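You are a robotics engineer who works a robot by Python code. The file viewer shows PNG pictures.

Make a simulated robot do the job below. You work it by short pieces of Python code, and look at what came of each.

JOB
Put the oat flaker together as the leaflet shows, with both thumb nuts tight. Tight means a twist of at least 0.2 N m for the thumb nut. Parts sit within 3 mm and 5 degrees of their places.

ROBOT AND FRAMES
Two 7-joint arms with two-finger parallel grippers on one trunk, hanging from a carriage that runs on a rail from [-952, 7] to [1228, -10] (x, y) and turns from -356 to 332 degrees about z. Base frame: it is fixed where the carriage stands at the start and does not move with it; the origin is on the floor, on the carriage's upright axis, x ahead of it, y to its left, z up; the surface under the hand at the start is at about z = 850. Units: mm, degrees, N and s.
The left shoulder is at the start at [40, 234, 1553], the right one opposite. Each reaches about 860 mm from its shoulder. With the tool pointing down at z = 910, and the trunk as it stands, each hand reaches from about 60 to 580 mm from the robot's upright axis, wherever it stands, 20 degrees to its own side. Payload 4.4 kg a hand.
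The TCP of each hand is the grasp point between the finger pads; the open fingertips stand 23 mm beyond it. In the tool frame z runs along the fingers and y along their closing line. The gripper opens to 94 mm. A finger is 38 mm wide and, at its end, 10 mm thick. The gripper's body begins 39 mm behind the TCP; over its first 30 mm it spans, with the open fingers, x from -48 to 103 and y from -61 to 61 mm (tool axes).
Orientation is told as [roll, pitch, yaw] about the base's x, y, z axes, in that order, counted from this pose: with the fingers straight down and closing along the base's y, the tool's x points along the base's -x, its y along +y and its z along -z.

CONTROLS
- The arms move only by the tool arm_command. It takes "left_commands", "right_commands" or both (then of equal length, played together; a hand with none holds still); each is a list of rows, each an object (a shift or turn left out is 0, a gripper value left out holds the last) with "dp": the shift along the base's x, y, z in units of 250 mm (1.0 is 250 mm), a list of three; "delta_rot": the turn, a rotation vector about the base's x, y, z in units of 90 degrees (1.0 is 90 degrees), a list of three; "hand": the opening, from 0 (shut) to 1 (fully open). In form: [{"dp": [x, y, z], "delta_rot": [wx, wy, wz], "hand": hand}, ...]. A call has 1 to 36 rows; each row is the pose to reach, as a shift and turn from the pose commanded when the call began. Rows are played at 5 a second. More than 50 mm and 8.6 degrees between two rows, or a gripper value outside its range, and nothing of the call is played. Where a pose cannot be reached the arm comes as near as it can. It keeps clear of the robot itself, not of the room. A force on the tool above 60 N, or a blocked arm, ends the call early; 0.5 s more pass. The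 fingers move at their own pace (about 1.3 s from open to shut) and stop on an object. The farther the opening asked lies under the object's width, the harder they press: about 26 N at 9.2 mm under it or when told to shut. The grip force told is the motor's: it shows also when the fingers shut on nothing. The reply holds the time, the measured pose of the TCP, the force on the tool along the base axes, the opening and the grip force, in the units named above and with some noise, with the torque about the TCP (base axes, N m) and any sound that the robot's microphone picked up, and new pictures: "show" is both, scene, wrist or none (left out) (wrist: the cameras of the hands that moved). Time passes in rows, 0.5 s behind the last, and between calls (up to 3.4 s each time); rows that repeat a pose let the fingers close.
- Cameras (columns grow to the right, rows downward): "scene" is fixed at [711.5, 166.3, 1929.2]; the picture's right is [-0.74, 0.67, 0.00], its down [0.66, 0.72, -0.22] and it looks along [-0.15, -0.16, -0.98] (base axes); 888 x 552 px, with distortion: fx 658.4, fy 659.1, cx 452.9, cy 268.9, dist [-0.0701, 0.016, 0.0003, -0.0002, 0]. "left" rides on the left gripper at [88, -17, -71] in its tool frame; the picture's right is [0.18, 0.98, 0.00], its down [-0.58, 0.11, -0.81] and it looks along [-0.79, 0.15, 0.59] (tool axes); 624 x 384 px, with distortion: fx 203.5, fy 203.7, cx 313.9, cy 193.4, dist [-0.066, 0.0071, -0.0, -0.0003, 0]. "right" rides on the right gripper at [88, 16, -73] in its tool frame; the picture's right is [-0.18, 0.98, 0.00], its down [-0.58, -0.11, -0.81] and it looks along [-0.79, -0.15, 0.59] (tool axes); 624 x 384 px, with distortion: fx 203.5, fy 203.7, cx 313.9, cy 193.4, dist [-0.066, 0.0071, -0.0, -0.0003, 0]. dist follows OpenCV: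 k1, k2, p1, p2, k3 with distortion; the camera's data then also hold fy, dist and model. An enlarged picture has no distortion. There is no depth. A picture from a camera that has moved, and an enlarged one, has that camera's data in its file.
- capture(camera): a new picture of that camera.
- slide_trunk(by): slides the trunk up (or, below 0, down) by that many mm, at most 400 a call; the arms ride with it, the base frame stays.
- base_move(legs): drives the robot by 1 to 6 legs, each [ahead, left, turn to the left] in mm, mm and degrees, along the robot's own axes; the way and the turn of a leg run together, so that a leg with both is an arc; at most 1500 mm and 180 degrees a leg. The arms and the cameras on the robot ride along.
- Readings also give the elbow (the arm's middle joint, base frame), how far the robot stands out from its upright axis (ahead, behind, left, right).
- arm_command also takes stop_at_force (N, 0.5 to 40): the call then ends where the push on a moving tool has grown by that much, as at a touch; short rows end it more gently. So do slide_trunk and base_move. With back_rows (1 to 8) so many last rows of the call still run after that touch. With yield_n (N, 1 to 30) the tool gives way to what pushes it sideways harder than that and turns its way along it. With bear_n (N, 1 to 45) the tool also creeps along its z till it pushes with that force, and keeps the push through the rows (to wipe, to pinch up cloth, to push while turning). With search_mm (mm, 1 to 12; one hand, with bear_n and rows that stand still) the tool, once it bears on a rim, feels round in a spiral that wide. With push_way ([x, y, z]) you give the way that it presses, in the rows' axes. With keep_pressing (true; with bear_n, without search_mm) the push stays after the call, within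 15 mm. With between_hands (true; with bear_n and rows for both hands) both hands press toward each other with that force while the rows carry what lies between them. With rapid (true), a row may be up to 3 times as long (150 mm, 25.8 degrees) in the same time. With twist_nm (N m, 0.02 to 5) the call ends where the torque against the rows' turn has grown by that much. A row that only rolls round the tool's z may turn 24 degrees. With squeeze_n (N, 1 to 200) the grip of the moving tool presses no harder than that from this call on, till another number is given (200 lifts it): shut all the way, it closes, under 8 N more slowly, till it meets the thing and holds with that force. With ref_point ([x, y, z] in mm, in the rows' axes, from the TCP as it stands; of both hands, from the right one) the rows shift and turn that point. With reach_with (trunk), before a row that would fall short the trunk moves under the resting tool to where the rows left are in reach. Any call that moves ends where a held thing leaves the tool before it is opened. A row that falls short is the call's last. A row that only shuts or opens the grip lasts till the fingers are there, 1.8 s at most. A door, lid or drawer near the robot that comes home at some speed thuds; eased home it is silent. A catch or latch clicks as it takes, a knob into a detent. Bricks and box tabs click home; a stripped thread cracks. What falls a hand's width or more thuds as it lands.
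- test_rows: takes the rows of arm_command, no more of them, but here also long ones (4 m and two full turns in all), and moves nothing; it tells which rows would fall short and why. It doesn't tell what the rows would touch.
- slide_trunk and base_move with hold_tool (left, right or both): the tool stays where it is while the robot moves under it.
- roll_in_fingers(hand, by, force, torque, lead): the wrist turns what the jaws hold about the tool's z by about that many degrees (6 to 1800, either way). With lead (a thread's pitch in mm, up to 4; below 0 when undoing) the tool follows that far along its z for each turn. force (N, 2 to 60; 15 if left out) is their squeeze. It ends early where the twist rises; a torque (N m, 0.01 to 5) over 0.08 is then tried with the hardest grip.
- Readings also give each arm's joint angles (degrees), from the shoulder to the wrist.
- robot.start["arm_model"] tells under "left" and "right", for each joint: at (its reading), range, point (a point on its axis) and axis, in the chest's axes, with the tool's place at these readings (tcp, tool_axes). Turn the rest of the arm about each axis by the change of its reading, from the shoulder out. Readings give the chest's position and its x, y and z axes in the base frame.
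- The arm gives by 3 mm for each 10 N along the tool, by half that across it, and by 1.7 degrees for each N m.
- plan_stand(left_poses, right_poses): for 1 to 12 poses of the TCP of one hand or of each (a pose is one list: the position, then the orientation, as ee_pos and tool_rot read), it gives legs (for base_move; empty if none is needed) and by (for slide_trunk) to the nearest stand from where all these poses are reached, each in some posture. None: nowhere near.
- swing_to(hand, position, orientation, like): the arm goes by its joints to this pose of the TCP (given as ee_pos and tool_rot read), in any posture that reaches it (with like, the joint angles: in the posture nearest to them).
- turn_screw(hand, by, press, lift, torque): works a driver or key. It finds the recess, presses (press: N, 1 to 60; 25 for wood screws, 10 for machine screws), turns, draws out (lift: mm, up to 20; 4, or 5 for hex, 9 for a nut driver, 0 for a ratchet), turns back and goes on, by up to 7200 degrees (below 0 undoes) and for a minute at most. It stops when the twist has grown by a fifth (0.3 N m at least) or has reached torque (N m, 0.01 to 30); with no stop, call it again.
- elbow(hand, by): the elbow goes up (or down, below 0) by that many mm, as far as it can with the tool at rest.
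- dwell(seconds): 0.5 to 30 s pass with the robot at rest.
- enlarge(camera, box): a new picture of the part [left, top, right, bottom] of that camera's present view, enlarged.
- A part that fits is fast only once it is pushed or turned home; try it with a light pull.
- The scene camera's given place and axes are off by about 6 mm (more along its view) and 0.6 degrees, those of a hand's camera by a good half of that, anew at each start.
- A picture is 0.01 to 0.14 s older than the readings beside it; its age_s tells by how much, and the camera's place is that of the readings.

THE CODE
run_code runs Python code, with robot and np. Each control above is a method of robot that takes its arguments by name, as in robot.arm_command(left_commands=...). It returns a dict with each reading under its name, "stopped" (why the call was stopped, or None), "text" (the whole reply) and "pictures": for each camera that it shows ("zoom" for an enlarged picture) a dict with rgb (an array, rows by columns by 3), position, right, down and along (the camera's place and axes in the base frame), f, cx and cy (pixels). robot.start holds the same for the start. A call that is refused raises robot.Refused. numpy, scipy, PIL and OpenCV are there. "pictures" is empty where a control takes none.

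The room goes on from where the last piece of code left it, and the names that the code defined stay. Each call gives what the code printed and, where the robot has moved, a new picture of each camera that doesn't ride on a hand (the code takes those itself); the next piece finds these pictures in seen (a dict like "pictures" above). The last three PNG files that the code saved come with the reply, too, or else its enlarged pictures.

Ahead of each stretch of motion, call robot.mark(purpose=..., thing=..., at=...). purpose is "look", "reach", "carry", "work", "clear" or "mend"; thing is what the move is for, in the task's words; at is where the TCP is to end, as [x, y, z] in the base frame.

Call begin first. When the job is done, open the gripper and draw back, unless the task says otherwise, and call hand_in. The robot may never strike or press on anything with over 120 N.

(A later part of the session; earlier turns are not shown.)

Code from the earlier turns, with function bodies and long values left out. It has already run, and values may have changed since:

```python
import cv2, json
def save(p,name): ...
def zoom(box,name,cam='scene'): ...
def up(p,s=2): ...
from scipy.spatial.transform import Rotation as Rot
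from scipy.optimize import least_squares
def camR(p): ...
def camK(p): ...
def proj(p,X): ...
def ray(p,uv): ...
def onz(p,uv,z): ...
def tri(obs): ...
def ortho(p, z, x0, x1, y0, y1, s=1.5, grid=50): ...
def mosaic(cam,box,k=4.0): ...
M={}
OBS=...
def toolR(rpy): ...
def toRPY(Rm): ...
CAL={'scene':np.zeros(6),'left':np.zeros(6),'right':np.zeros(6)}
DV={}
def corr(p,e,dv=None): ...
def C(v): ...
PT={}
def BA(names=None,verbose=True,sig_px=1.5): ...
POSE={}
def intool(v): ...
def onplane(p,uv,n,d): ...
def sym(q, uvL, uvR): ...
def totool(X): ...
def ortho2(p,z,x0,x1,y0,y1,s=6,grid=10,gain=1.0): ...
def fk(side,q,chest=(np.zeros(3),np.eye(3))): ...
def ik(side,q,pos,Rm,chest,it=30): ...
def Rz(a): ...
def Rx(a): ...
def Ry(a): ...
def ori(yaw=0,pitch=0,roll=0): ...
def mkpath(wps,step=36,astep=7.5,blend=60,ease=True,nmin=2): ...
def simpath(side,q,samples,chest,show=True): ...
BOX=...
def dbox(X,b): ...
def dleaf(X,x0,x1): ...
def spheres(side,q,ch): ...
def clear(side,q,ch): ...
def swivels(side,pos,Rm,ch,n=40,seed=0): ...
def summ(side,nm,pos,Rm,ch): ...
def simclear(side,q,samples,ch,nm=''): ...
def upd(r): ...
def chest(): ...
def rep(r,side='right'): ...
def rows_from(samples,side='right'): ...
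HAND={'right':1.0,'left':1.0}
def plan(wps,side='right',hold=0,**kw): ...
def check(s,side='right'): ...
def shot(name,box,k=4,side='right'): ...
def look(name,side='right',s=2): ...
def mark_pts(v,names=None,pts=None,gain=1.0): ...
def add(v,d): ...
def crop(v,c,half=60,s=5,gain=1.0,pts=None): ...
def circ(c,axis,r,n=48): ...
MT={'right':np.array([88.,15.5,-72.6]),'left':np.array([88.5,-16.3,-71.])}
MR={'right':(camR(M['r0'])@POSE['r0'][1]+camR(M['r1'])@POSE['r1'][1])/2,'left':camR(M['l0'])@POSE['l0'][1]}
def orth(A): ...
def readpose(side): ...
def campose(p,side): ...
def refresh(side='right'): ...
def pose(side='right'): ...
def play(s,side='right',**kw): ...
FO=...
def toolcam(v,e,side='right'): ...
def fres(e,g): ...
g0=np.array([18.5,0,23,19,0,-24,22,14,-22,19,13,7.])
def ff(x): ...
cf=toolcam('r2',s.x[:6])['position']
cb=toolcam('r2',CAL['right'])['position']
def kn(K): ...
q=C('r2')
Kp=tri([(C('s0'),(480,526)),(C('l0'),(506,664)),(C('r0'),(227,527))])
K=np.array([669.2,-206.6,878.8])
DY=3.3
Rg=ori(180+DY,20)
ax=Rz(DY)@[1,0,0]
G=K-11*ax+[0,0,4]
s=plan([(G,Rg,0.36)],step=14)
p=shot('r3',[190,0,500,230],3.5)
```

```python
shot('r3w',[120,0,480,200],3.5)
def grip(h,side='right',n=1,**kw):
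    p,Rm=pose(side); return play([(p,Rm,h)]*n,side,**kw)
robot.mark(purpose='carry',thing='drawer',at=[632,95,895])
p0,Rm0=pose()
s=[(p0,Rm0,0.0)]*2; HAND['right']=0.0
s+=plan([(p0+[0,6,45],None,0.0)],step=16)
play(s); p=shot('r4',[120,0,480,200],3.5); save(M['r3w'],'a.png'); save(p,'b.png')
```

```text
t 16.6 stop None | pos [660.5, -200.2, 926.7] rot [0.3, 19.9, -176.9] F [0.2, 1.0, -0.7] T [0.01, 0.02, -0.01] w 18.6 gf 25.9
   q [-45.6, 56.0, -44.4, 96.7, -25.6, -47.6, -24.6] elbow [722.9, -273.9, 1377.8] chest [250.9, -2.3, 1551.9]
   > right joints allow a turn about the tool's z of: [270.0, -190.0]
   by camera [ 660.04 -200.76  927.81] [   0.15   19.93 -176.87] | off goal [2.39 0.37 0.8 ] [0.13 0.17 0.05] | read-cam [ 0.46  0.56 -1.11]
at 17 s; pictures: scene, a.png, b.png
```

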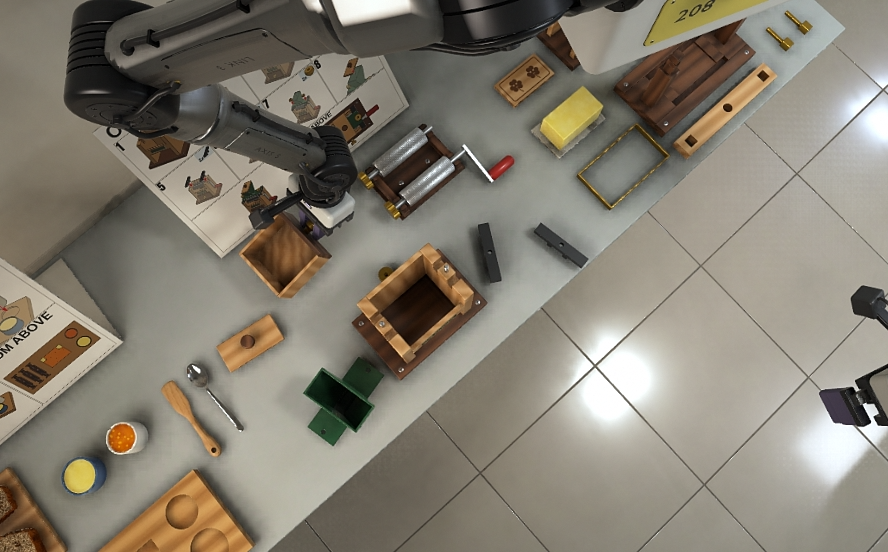

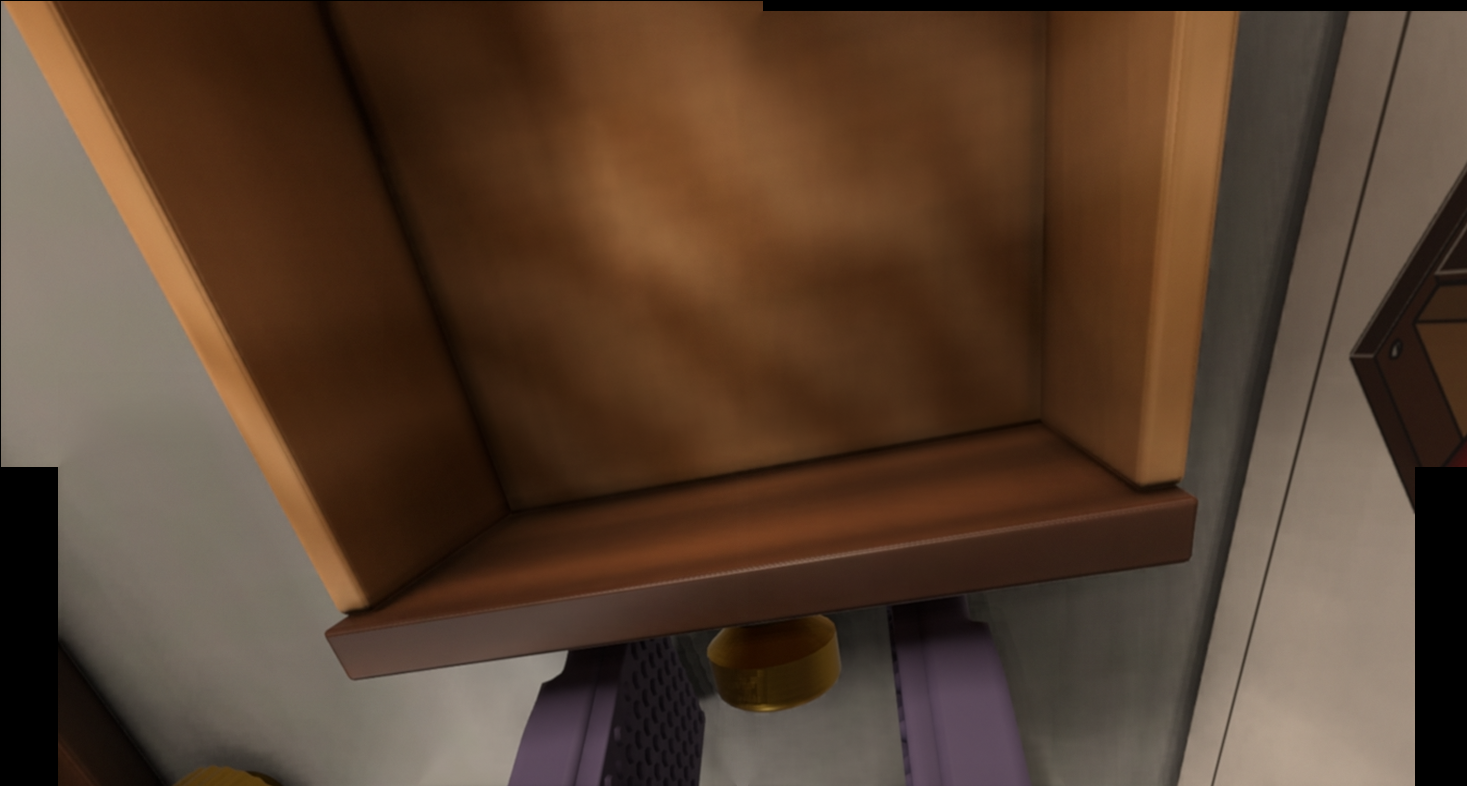

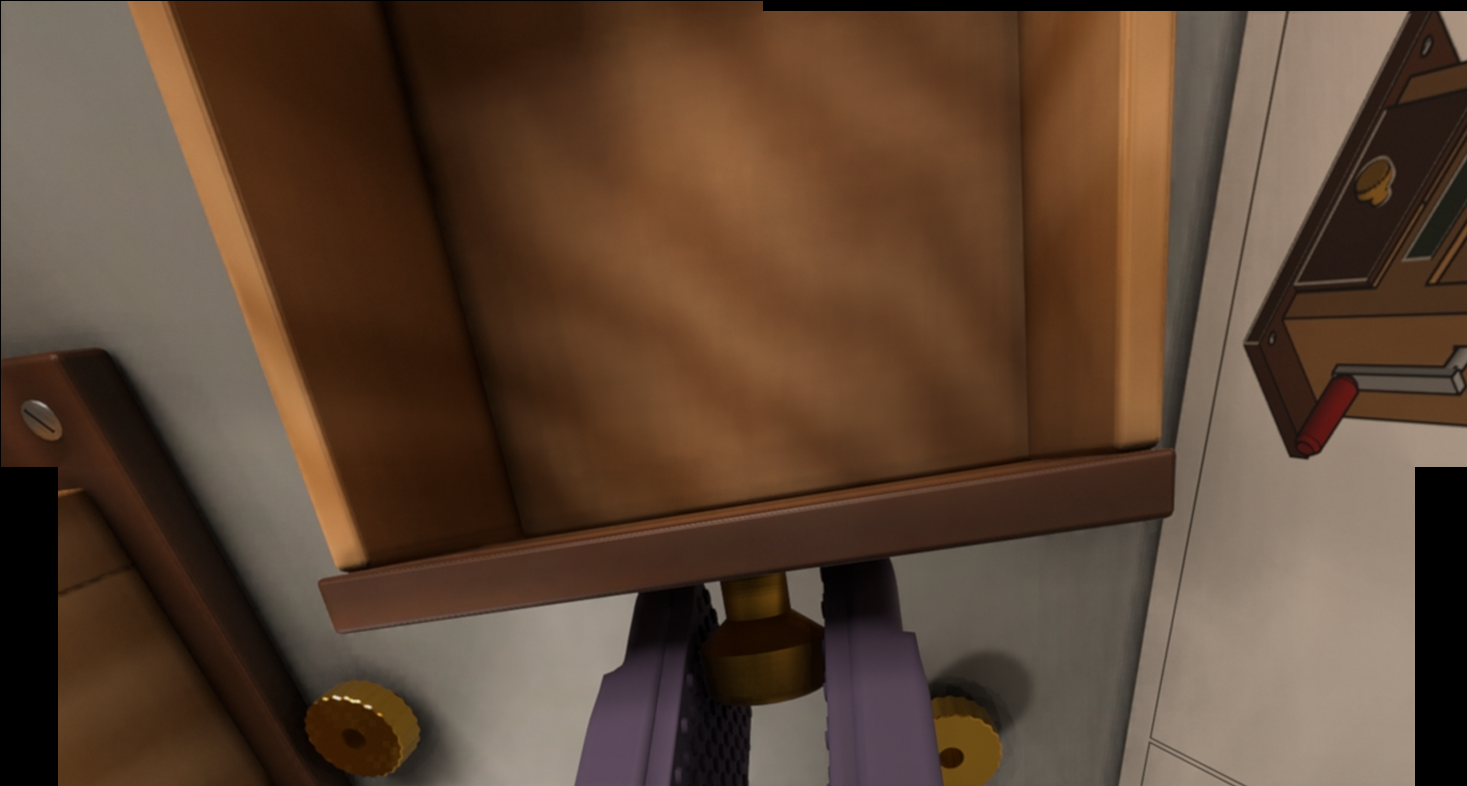

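```python
q=C('r3w'); Rd0=Rz(DY)
def tod(X): return Rd0.T@(X-K)
DM={}
for k,uv,z in [('o1',(1190,558),901),('o2',(352,680),901),('i1',(1196,499),901),('i2',(325,634),901),('b1',(1043,421),853.5),('b2',(511,512),853.5),('w1a',(1185,470),897.5),('w1b',(1239,15),897.5),('w2a',(338,606),897.5),('w2b',(8,3),897.5),('f1',(1046,15),853.5),('f2',(326,5),853.5)]:
    DM[k]=tod(onz(q,uv,z)); print(k,DM[k])
def linedist(q,A,B,uv):
    a,b=proj(q,[A,B]); d=(b-a)/np.linalg.norm(b-a); return d[0]*(uv[1]-a[1])-d[1]*(uv[0]-a[0])
def pnp(views,x0,prior=None,sig=1.5):
    """views: list of (cam, pts[(X,uv)], lines[(A,B,uv)]); x0=(t,R)"""
    t0,Rr0=x0
    def f(x):
        Rr=Rot.from_rotvec(np.radians(x[3:])).as_matrix()@Rr0; t=t0+x[:3]; r=[]
        for q,pts,lines in views:
            for X,uv in pts: r+=list(proj(q,t+Rr@np.array(X,float))[0]-uv)
            for A,B,uv in lines: r.append(linedist(q,t+Rr@np.array(A,float),t+Rr@np.array(B,float),uv))
        r=np.array(r)/sig
        return r if prior is None else np.concatenate([r,x/np.array(prior,float)])
    s=least_squares(f,np.zeros(6),loss='soft_l1',f_scale=2)
    print('  res px',(s.fun*sig).round(1).tolist(),'sd',np.sqrt(np.diag(np.linalg.inv(s.jac.T@s.jac))))
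    return t0+s.x[:3],Rot.from_rotvec(np.radians(s.x[3:])).as_matrix()@Rr0
def eul(Rm): return Rot.from_matrix(Rm).as_euler('xyz',degrees=True)
q=C('r4')
pts=[(DM['o1'],(1171,515)),(DM['o2'],(339,633)),(DM['i1'],(1175,449)),(DM['i2'],(318,582)),(DM['b1'],(1030,455)),(DM['b2'],(524,537))]
lines=[(DM['w1a'],DM['w1b'],(1162,430)),(DM['w1a'],DM['w1b'],(1175,15)),(DM['w2a'],DM['w2b'],(333,558)),(DM['w2a'],DM['w2b'],(130,3)),(DM['b1'],DM['f1'],(1019,15)),(DM['b2'],DM['f2'],(383,5))]
td,Rd=pnp([(q,pts,lines)],(K+[2,6,45],Rd0))
print(td,eul(Rd),'rear bottom',td+Rd@[113,0,-29.5])
t,Rm=pose(); print('knob in tool',Rm.T@(td-t),'finger corner in drawer',Rd.T@(t+Rm@[19,0,23]-td))
M['s4']=mosaic('scene',[220,170,370,310],4); save(M['s4'],'a.png')
```

```text
o1 [ 16.47 -50.43  22.2 ]
o2 [16.6  48.74 22.2 ]
i1 [ 22.59 -50.28  22.2 ]
i2 [22.9  48.79 22.2 ]
b1 [ 23.53 -46.   -25.3 ]
b2 [ 24.14  43.7  -25.3 ]
w1a [ 24.66 -50.3   18.7 ]
w1b [ 58.53 -50.35  18.7 ]
w2a [25.  48.1 18.7]
w2b [78.1  47.72 18.7 ]
f1 [ 69.24 -45.71 -25.3 ]
f2 [ 87.09  42.37 -25.3 ]
  res px [1.5, -2.6, -1.1, 0.9, -1.6, 1.4, -0.2, 1.4, 0.9, 0.7, -0.4, -2.9, 0.6, -1.1, -1.3, 0.8, 2.9, -3.5] sd [0.09 0.08 0.2  0.28 0.19 0.1 ]
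[ 671.96 -198.92  925.32] [ 0.08 11.9   2.82] rear bottom [ 776.32 -193.73  873.16]
knob in tool [10.44 -1.2   6.43] finger corner in drawer [16.01 -1.18 -9.56]
at 17 s; pictures: a.png
```

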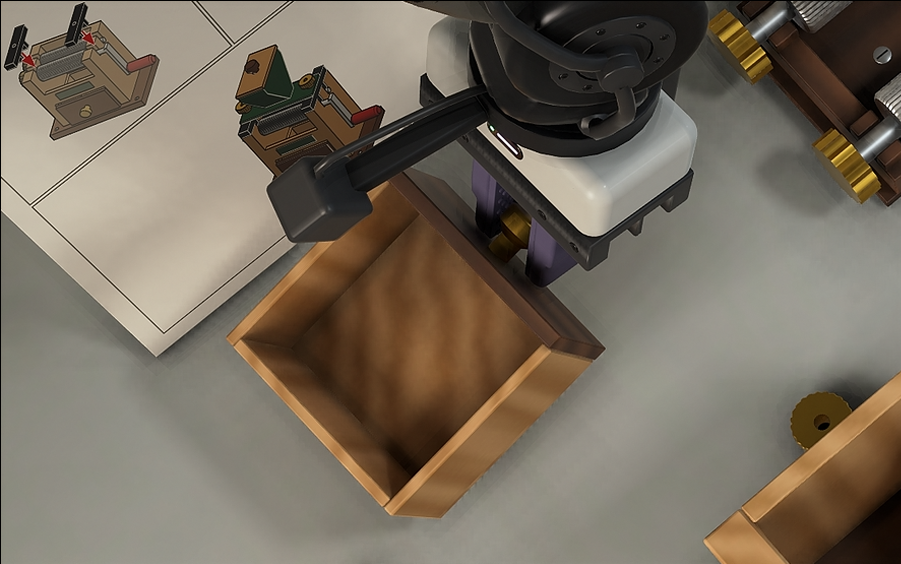

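```python
add('r4',dict(scrC=(41,420),nut2=(354,739),nut1=(951,758)))
s=BA(verbose=['scrA','scrB','scrC','scrD','nut1','nut2','studL','studR','wLf','wRf']); print({k:np.round(v,2).tolist() for k,v in DV.items()}, s.cost)
print('cam in tool',toolcam('r2',CAL['right'])['position'])
def body_frame():
    c=(PT['scrA']+PT['scrB']+PT['scrC']+PT['scrD']+2*PT['studL']+2*PT['studR'])/8
    d=(PT['scrC']+PT['scrD']-PT['scrA']-PT['scrB'])/2; e=(PT['scrB']+PT['scrD']-PT['scrA']-PT['scrC'])/2
    yaw=(np.degrees(np.arctan2(d[1],d[0]))*166+(np.degrees(np.arctan2(e[1],e[0]))-90)*100)/266
    return c[:2],yaw
BC,BY=body_frame(); print(BC,BY)
S=C('s0b')
save(ortho2(S,861,530,735,-60,85,6,gain=1.6),'a.png')
save(ortho2(S,997,555,710,-50,80,7),'b.png')
```

```text
scene [5.4, -4.26, 2.56, -0.12, 0.15, -0.5] +- [2.5, 2.37, 3.2, 0.13, 0.13, 0.17]
left [-0.78, 2.19, -4.09, -0.0, -0.35, -0.29] +- [1.34, 1.65, 1.73, 0.13, 0.17, 0.15]
right [1.49, -2.67, 1.32, -0.09, -0.0, -0.2] +- [0.77, 1.32, 1.39, 0.09, 0.14, 0.13]
scrA [548.25 -39.29 862.78] sd [0.84 0.86 1.94] {'l0': 0.4, 'r0': 0.3, 'r2': 1.0}
scrB [548.59  60.63 862.77] sd [1.1  1.09 1.96] {'s0': 0.8, 'l0': 0.9, 'r0': 0.3}
scrC [714.67 -39.79 863.2 ] sd [0.89 0.92 1.93] {'s0': 1.1, 'r0': 0.8, 'r1': 0.1, 'r4': 0.6}
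scrD [714.85  60.03 862.84] sd [1.14 1.11 2.  ] {'s0': 0.5, 'l0': 1.3, 'r1': 0.6}
studR [ 571.96   10.64 1026.53] sd [0.93 0.9  1.84] {'s0': 1.8, 'l0': 0.4, 'r0': 1.1}
studL [ 691.46   10.53 1027.34] sd [0.96 0.93 1.84] {'s0': 0.6, 'l0': 1.0, 'r0': 0.9, 'r1': 1.1}
nut1 [ 612.08 -234.54  865.97] sd [0.53 0.48 1.97] {'s0': 0.8, 'l0': 0.4, 'r0': 0.9, 'r2': 1.7, 'r4': 1.3}
nut2 [631.19 -73.9  865.96] sd [0.77 0.82 1.95] {'s0': 0.6, 'r0': 0.7, 'r2': 0.7, 'r4': 0.1}
wRf [563.72  59.97 998.19] sd [1.14 1.06 1.91] {'s0': 2.9, 'l0': 2.1}
wLf [699.64  60.8  997.19] sd [1.08 1.08 1.86] {'s0': 1.1, 'l0': 2.4, 'r0': 3.5, 'r1': 1.3}
{'l0': [-0.01, 0.03, -0.03, -0.0, -0.01, -0.01], 'r0': [0.02, -0.03, 0.02, 0.01, -0.02, -0.01], 'r1': [0.2, -0.05, -0.15, 0.02, 0.02, 0.02], 'r2': [-0.12, -0.0, -0.01, -0.02, -0.0, -0.03], 'r4': [-0.07, 0.04, 0.14, -0.01, -0.0, 0.01]} 29.397072113917567
cam in tool [ 87.73  17.96 -70.07]
[631.65  10.49] -0.17528732709392306
at 17 s; pictures: a.png, b.png
```

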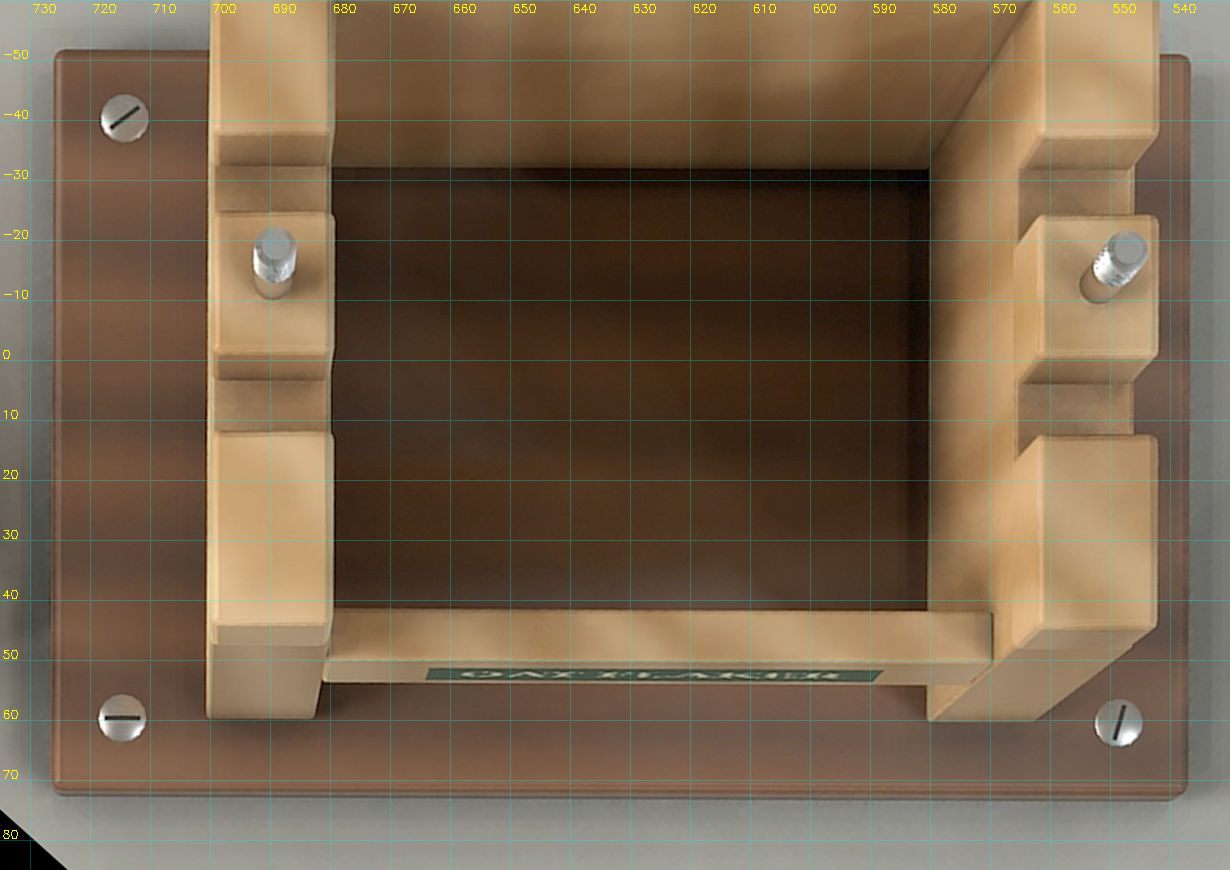

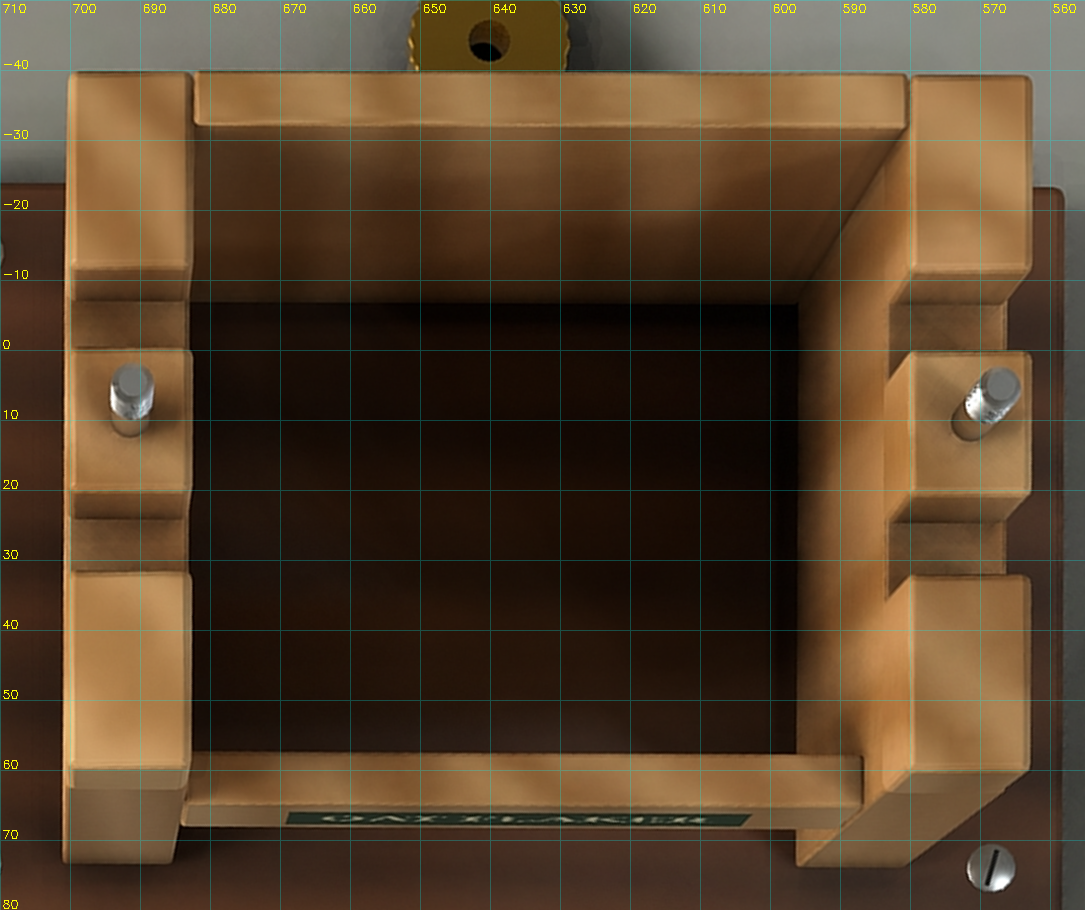

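```python
MT['right']=np.array([87.7,16.1,-72.8])
def inhand(t_o,R_o,side='right'):
    t,Rm=pose(side); return Rm.T@(t_o-t),Rm.T@R_o
def handfor(t_o,R_o,ih):
    Rm=R_o@ih[1].T; return np.array(t_o,float)-Rm@ih[0],Rm
q=C('r4'); td,Rd=pnp([(q,pts,lines)],(K+[2,6,45],Rd0)); IH=inhand(td,Rd); print(IH[0],eul(Rd))
w1=handfor([690,-165,1075],Rz(-3),IH)
w2=handfor([660,20,1095],Rz(-50),IH)
w3=handfor([632,195,1075],Rz(-90.2),IH)
w4=handfor([632,190,899],Rz(-90.2),IH)
s=plan([w1,w2,w3,w4],step=32,astep=6,blend=[0,60,80,35,0]); check(s)
# clearance of the drawer's corners
cs=np.array([[u,v,w] for u in np.linspace(16,114,8) for v in np.linspace(-51,51,8) for w in(-30,22)])
for p,Rm,h in s:
    X=p+(Rm@(IH[0][:,None]+IH[1]@cs.T)).T
    print(p.round(),round(min(dbox(X,BOX[k]).min() for k in('body','studL','studR','hopper'))),round(dleaf(X,401,825).min()),end=' | ')
```

```text
res px [1.5, -2.6, -1.1, 0.9, -1.6, 1.4, -0.2, 1.4, 0.9, 0.7, -0.4, -2.9, 0.6, -1.1, -1.3, 0.8, 2.9, -3.5] sd [0.09 0.08 0.2  0.28 0.19 0.1 ]
[10.36 -1.64  6.37] [ 0.07 11.93  2.83]
27 rows; every row is in reach
  sim err 0.0 q [ 16.  26. -49.  64.  39. -91.   8.] elb [ 659.   21. 1224.] clr 112 body
[ 661. -199.  939.] 104 55 | [ 664. -193.  962.] 99 72 | [ 668. -186.  992.] 93 94 | [ 671. -178. 1022.] 86 116 | [ 674. -168. 1048.] 81 137 | [ 674. -153. 1066.] 77 154 | [ 673. -134. 1077.] 72 169 | [ 670. -110. 1081.] 64 182 | [ 667.  -86. 1083.] 61 196 | [ 663.  -61. 1086.] 50 210 | [ 660.  -37. 1088.] 42 225 | [ 657.  -12. 1090.] 39 241 | [ 653.   13. 1091.] 40 258 | [ 650.   38. 1091.] 40 275 | [ 647.   64. 1090.] 38 294 | [ 644.   90. 1088.] 36 314 | [ 641.  117. 1085.] 33 335 | [ 638.  143. 1082.] 32 357 | [ 635.  169. 1079.] 43 380 | [ 632.  193. 1073.] 50 401 | [ 631.  205. 1055.] 37 405 | [ 630.  206.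 1025.] 19 394 | [630. 205. 994.] 18 382 | [630. 204. 962.] 17 373 | [630. 203. 931.] 16 366 | [630. 202. 908.] 15 363 | [630. 202. 899.] 15 362 |
at 17 s; pictures: scene
```

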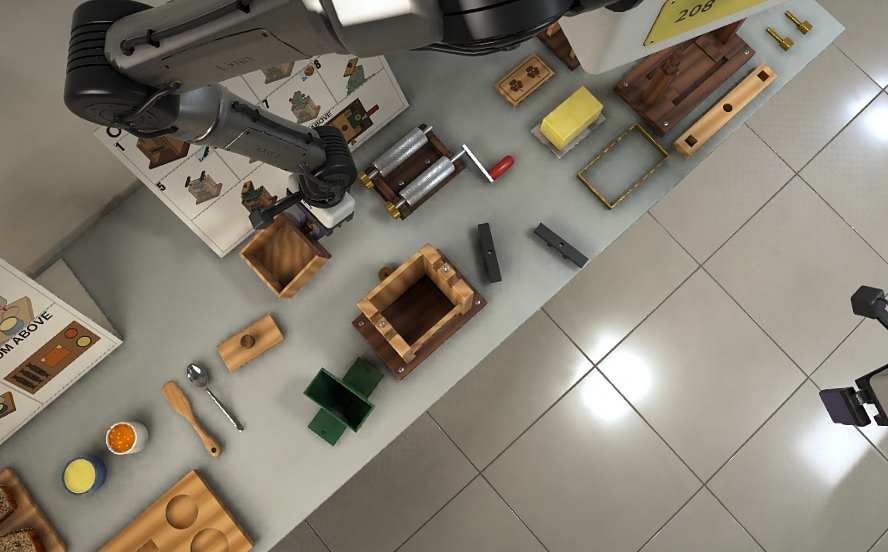

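```python
w4=handfor([632,191,903],Rz(-90.2),IH)
s=plan([w1,w2,w3,w4],step=32,astep=6,blend=[0,60,80,35,0])
play(s); p=shot('r5',[120,0,480,200],3.5); save(p,'a.png')
M['s5']=mosaic('scene',[360,260,560,460],5); save(M['s5'],'b.png')
```

```text
t 22.3 stop None | pos [630.1, 202.5, 903.2] rot [0.6, 32.0, 90.5] F [-0.3, 0.3, -0.9] T [0.1, 0.02, 0.0] w 18.7 gf 25.5
   q [19.2, 28.8, -57.3, 64.7, 46.1, -88.6, 11.6] elbow [675.7, 31.4, 1236.7] chest [251.9, -1.8, 1553.0]
   > right joints allow a turn about the tool's z of: [200.0, -190.0]
   by camera [628.57 203.17 903.05] [ 0.4  32.08 90.66] | off goal [-1.78  0.01  0.1 ] [-0.22  0.07  0.43] | read-cam [ 1.53 -0.67  0.15]
at 22 s; pictures: scene, a.png, b.png
```

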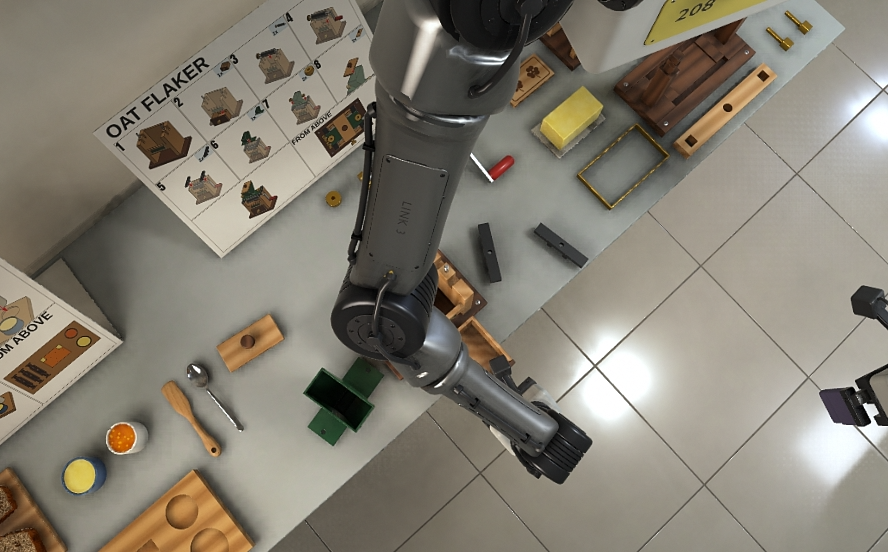

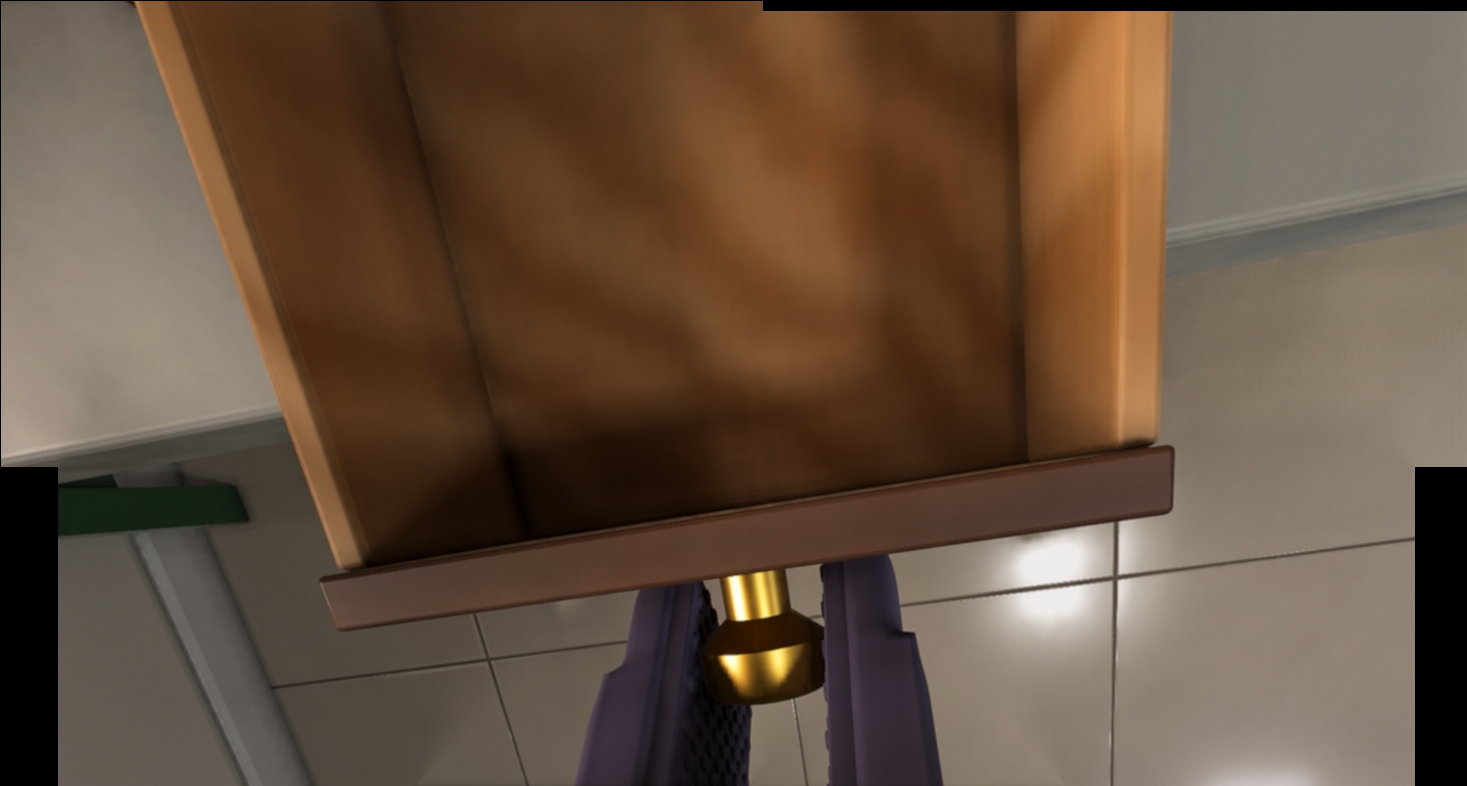

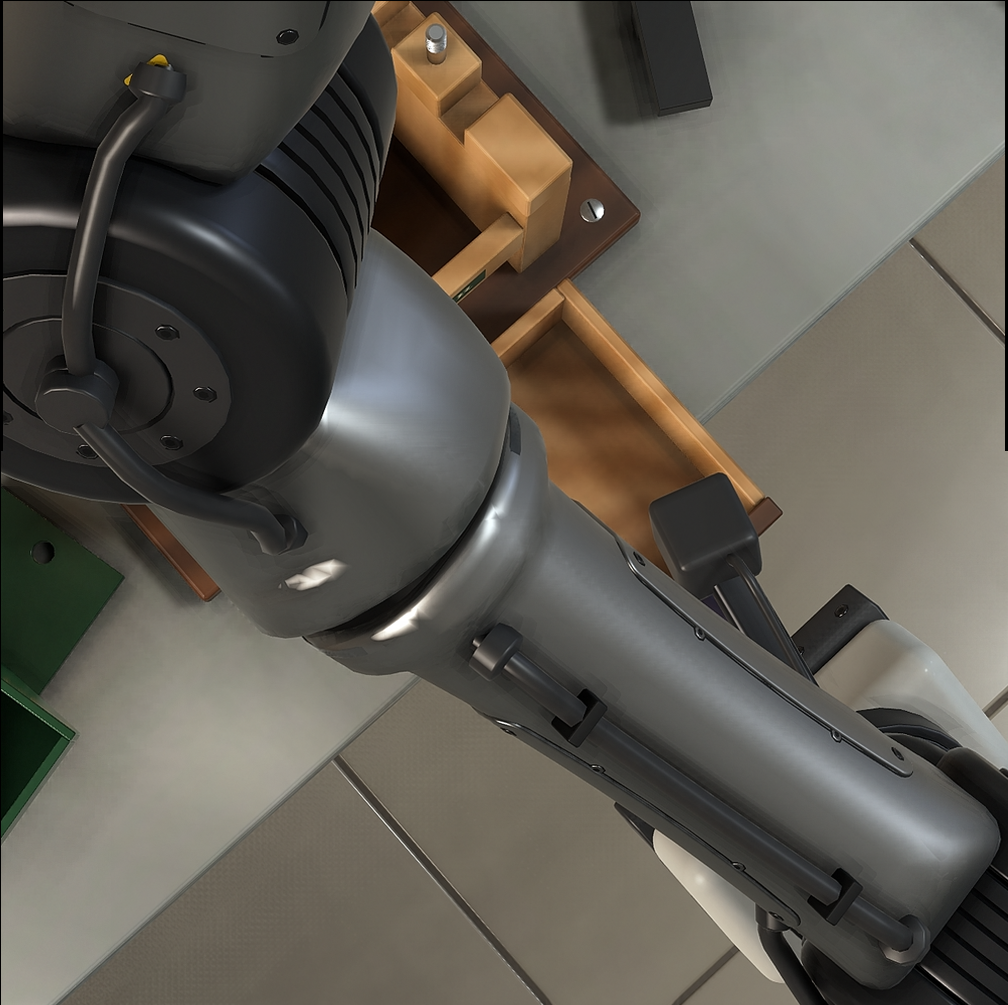

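```python
q=C('r5')
pts=[(DM['o1'],(1171,512)),(DM['o2'],(339,630)),(DM['i1'],(1175,446)),(DM['i2'],(319,579)),(DM['b1'],(1029,458)),(DM['b2'],(525,538))]
lines=[(DM['w1a'],DM['w1b'],(1161,430)),(DM['w1a'],DM['w1b'],(1173,15)),(DM['w2a'],DM['w2b'],(333,556)),(DM['w2a'],DM['w2b'],(134,3)),(DM['b1'],DM['f1'],(1016,15)),(DM['b2'],DM['f2'],(388,5))]
t,Rm=pose(); td,Rd=pnp([(q,pts,lines)],(t+Rm@IH[0],Rm@IH[1])); print(td,eul(Rd))
for nm,X in [('rear -x top',[114,-50.3,18.7]),('rear +x top',[114,47.8,18.7]),('front -x',DM['o1']),('front +x',DM['o2']),('rear bottom',[114,-1,-29.5])]: print(nm,td+Rd@np.array(X))
S=C('s5'); z=(td+Rd@[114,-50,18.7])[2]
print('scene',onz(S,(567,279),z),onz(S,(781,514),(td+Rd@DM['o1'])[2]),onz(S,(521,271),861.5),onz(S,(592,210),862.8))
save(ortho2(S,z,560,640,40,190,7),'a.png')
S=C('s0b'); save(ortho2(S,897.5,660,800,-270,-140,7),'b.png')
```

```text
res px [1.3, -2.4, -1.4, 1.7, -2.0, 1.7, -1.1, 2.0, 1.3, -0.6, -0.9, -2.4, 0.3, -0.7, -1.6, -0.8, 1.6, -1.4] sd [0.08 0.1  0.2  0.19 0.27 0.09]
[630.2 190.9 903.3] [  0.04   0.4  -89.76]
rear -x top [580.36  76.57 921.18]
rear +x top [678.46  76.97 921.24]
front -x [579.82 174.07 925.36]
front +x [679.   174.35 925.42]
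rear bottom [629.69  77.1  873.01]
scene [577.56  77.29 921.18] [577.99 173.91 925.36] [579.48  60.03 861.5 ] [548.77  60.68 862.8 ]
at 22 s; pictures: a.png, b.png
```

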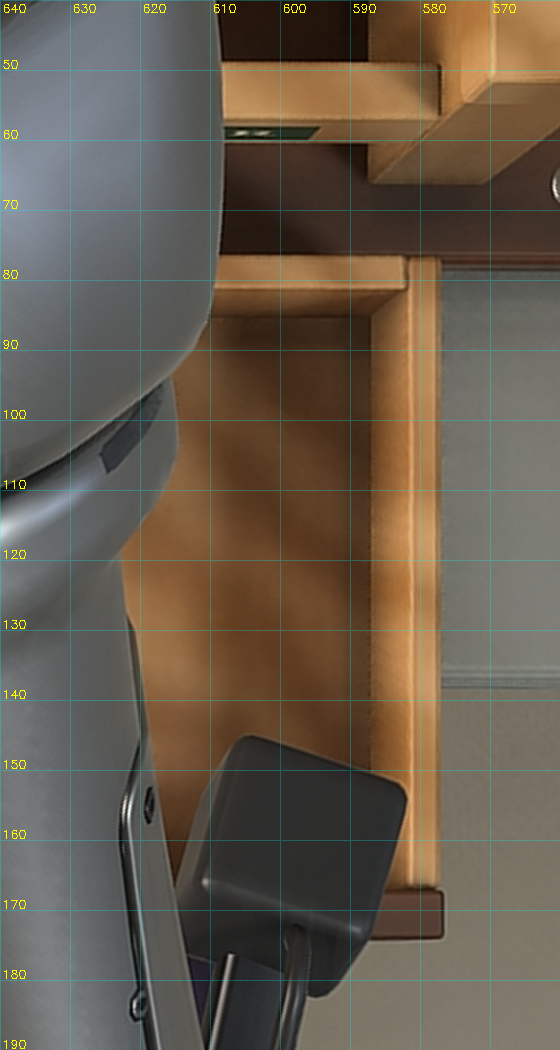

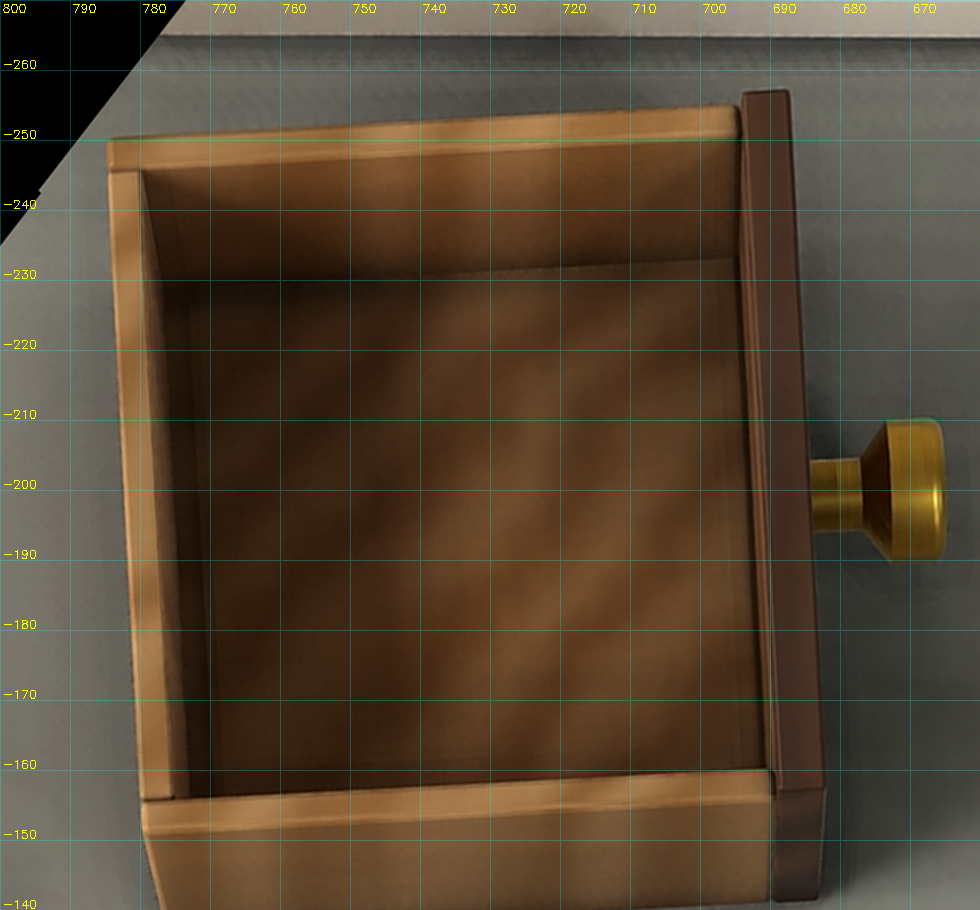

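```python
IH=inhand(td,Rd)
tg=td+[4.3,-13.5,-9.3]; Rt=Rz(-90.05)
s=plan([handfor(tg,Rt,IH)],step=6)
play(s,stop_at_force=4)
t,Rm=pose(); td=t+Rm@IH[0]; Rd=Rm@IH[1]; print(td,eul(Rd))
M['s6']=mosaic('scene',[400,270,540,400],6); S=C('s6'); z=(td+Rd@[114,-50,18.7])[2]; print(z,td+Rd@[114,-50.3,18.7])
save(ortho2(S,z,560,640,30,180,7),'a.png')
```

```text
t 23.6 stop None | pos [633.2, 188.9, 892.9] rot [0.5, 32.5, 90.1] F [0.2, -0.6, -0.3] T [0.01, 0.01, -0.06] w 18.7 gf 25.9
   q [18.1, 29.0, -57.2, 63.5, 46.0, -87.1, 11.1] elbow [676.7, 25.3, 1236.0] chest [251.9, -1.8, 1553.0]
   > right joints allow a turn about the tool's z of: [200.0, -190.0]
   by camera [633.45 189.27 893.3 ] [ 0.27 32.52 90.01] | off goal [ 0.51 -0.41 -0.36] [-0.05 -0.15 -0.29] | read-cam [-0.25 -0.37 -0.4 ]
[634.95 176.98 893.66] [  0.15  -0.05 -90.34]
912.3266301365387 [583.92  63.3  912.33]
at 24 s; pictures: scene, a.png
```

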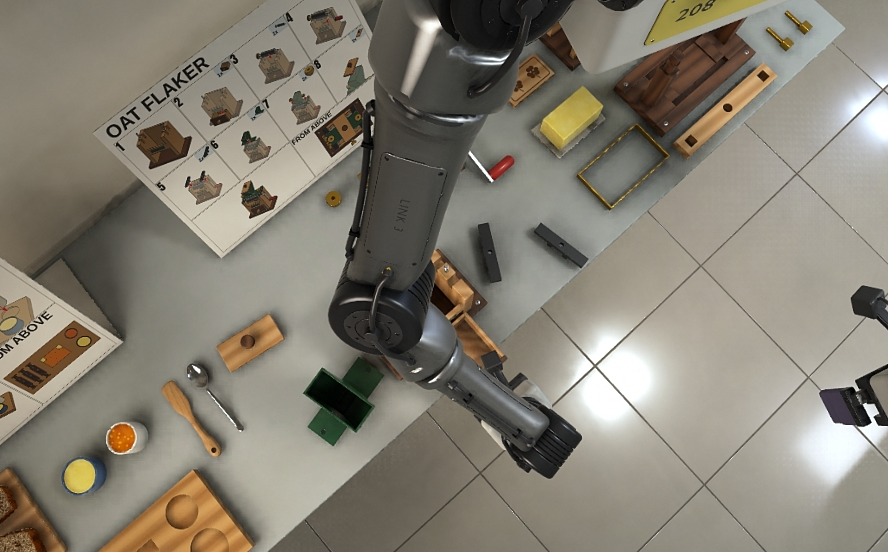

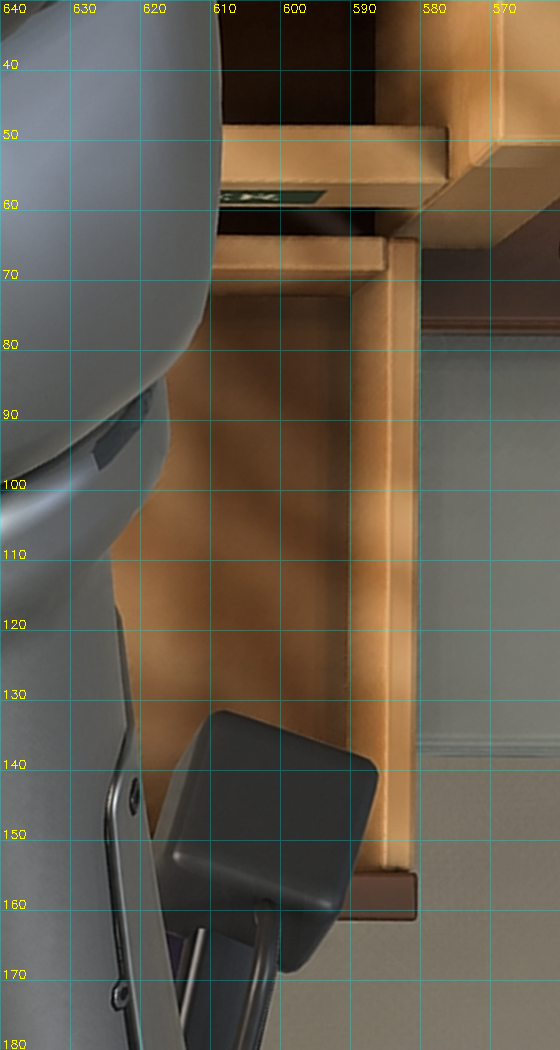

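```python
Rt=Rz(0.3)@Rd
a=handfor(td+[0.9,-0.8,0],Rt,IH)
s=[(a[0],a[1],0.0)]*2
for d in np.concatenate([[2,5,9],np.linspace(14,90,16),[93,95,96.5,98]]):
    s.append((a[0]+[-0.0035*d,-d,-0.012*d],a[1],0.0))
play(s,stop_at_force=5)
t,Rm=pose(); td2=t+Rm@IH[0]; print(td2,td2-td)
p=shot('r7',[60,0,560,220],2.5); save(p,'a.png')
```

```text
t 29.4 stop stopped in row 25 (right hand): the force on the tool changed by as much as was asked; the commanded pose now lies on the row's line, as far along as the tool got | pos [634.7, 93.9, 894.0] rot [0.5, 32.4, 90.2] F [1.5, 2.6, 0.1] T [0.02, 0.03, 0.07] w 18.7 gf 26.1
   q [8.1, 38.4, -58.0, 77.2, 45.7, -83.2, 16.5] elbow [706.0, -50.6, 1250.4] chest [251.2, -2.8, 1552.6]
   > right joints allow a turn about the tool's z of: [210.0, -200.0]
   > stopped in row 25 (right hand): the force on the tool changed by as much as was asked; the commanded pose now lies on the row's line, as far along as the tool got
   by camera [635.11  94.73 893.9 ] [ 0.3  32.51 90.18] | off goal [1.17 4.28 1.78] [ 0.01  0.03 -0.15] | read-cam [-0.41 -0.83  0.1 ]
[636.64  82.45 894.26] [  1.69 -94.53   0.6 ]
at 29 s; pictures: scene, a.png
```

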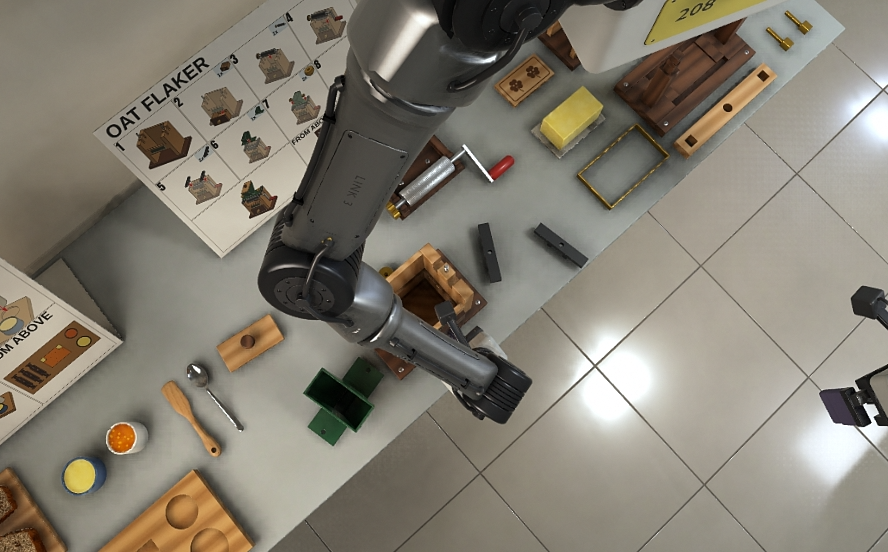

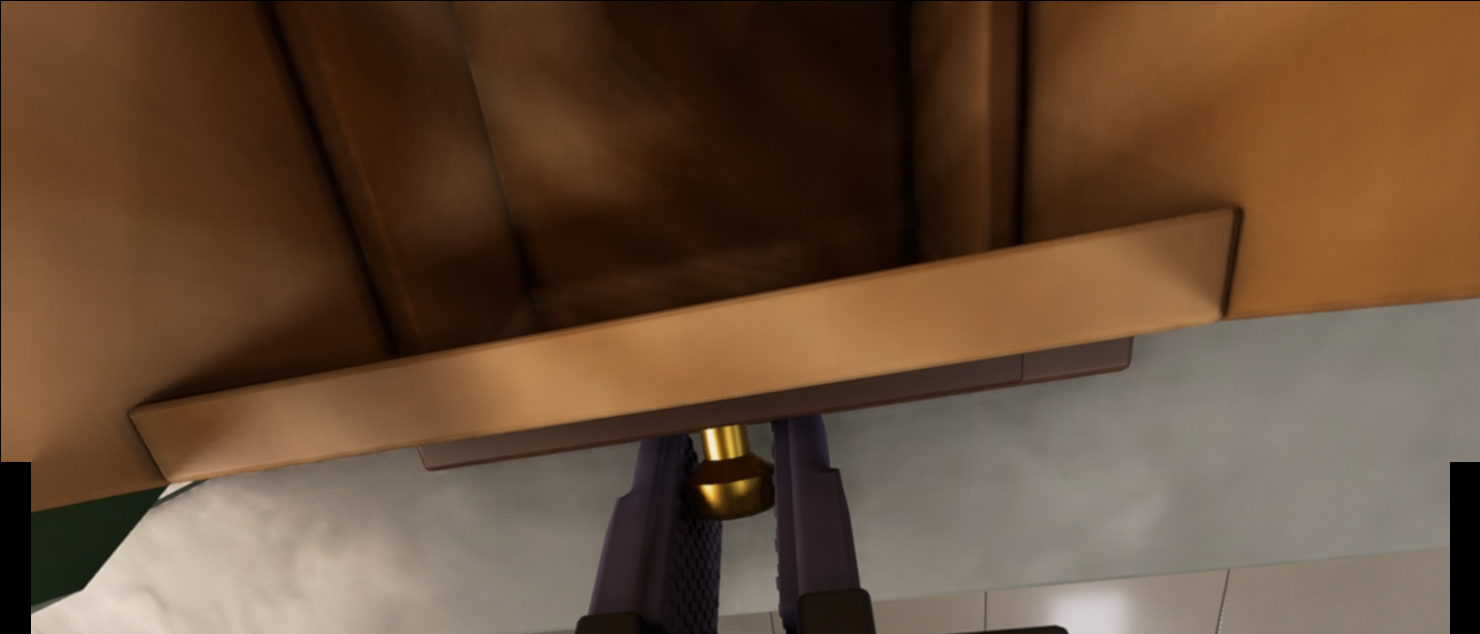

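```python
q=C('r7')
for z in(945,948,951):
    a,b,c,d=[onz(q,u,z) for u in[(1222,319),(168,482),(1238,209),(130,411)]]; print(z,a,b,c,d,'w',b[0]-a[0],'cx',(a[0]+b[0])/2)
# rollers
for nm,obs in [('gearB',{'s0':(679,330),'l0':(331,336),'r0':(255,255)}),('gearF',{'s0':(787,451),'l0':(560,382),'r0':(446,215),'r1':(1331,846)})]:
    print(nm,tri([(C(v),u) for v,u in obs.items()]))
def rollerpts(c,Rr=np.eye(3),crank=False,n=40):
    c=np.array(c,float); ax=Rr[:,0]
    L=[circ(c+ax*u,ax,r,n) for u,r in[(-48.5,15.5),(48.5,15.5),(70.5,16.5),(82,16.5),(70.5,5),(-71 if not crank else -86,5)]]
    return np.vstack(L)
def overlay(v,X,box=None,s=1,gain=1.0,col=(0,255,0)):
    q=C(v); im=M[v]['rgb']; X=np.array(X); X=X[(X-q['position'])@q['along']>5]; uv=proj(q,X)
    if box is None: box=[max(0,int(uv[:,0].min())-30),max(0,int(uv[:,1].min())-30),min(im.shape[1],int(uv[:,0].max())+30),min(im.shape[0],int(uv[:,1].max())+30)]
    Mx=np.array([[s,0,-box[0]*s],[0,s,-box[1]*s]],float)
    o=cv2.warpAffine(im,Mx,(int((box[2]-box[0])*s),int((box[3]-box[1])*s)),flags=cv2.INTER_CUBIC)
    if gain!=1: o=(255*(o/255.)**(1/gain)).astype(np.uint8)
    for u in uv: cv2.circle(o,(int(round((u[0]-box[0])*s)),int(round((u[1]-box[1])*s))),1,col,-1)
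    return o
RB=np.array([476.3,-216.,880.]); RF=np.array([476.5,-146,880.])
X=np.vstack([rollerpts(RB,Rz(-0.3)),rollerpts(RF,Rz(-0.3),True)])
save(overlay('s0b',X,s=1.5),'a.png'); save(overlay('l0',X,[100,0,680,450],s=2),'b.png'); save(overlay('r0',X,[180,0,600,320],s=2.5),'c.png')
```

```text
945 [579.92  60.65 945.  ] [697.03  60.16 945.  ] [580.03  52.02 945.  ] [696.71  51.64 945.  ] w 117.11244101556542 cx 638.4767892835212
948 [581.99  60.51 948.  ] [692.73  60.05 948.  ] [582.09  52.36 948.  ] [692.42  51.99 948.  ] w 110.74259731295808 cx 637.3589867961268
951 [584.05  60.37 951.  ] [688.43  59.94 951.  ] [584.15  52.69 951.  ] [688.14  52.35 951.  ] w 104.37275361035063 cx 636.2411843087326
gearB (array([ 553.28, -217.05,  880.  ]), array([0.4, 0.3, 0.3]))
gearF (array([ 553.75, -146.93,  879.51]), array([0.4, 0.4, 0.2, 0.1]))
at 29 s; pictures: a.png, b.png, c.png
```

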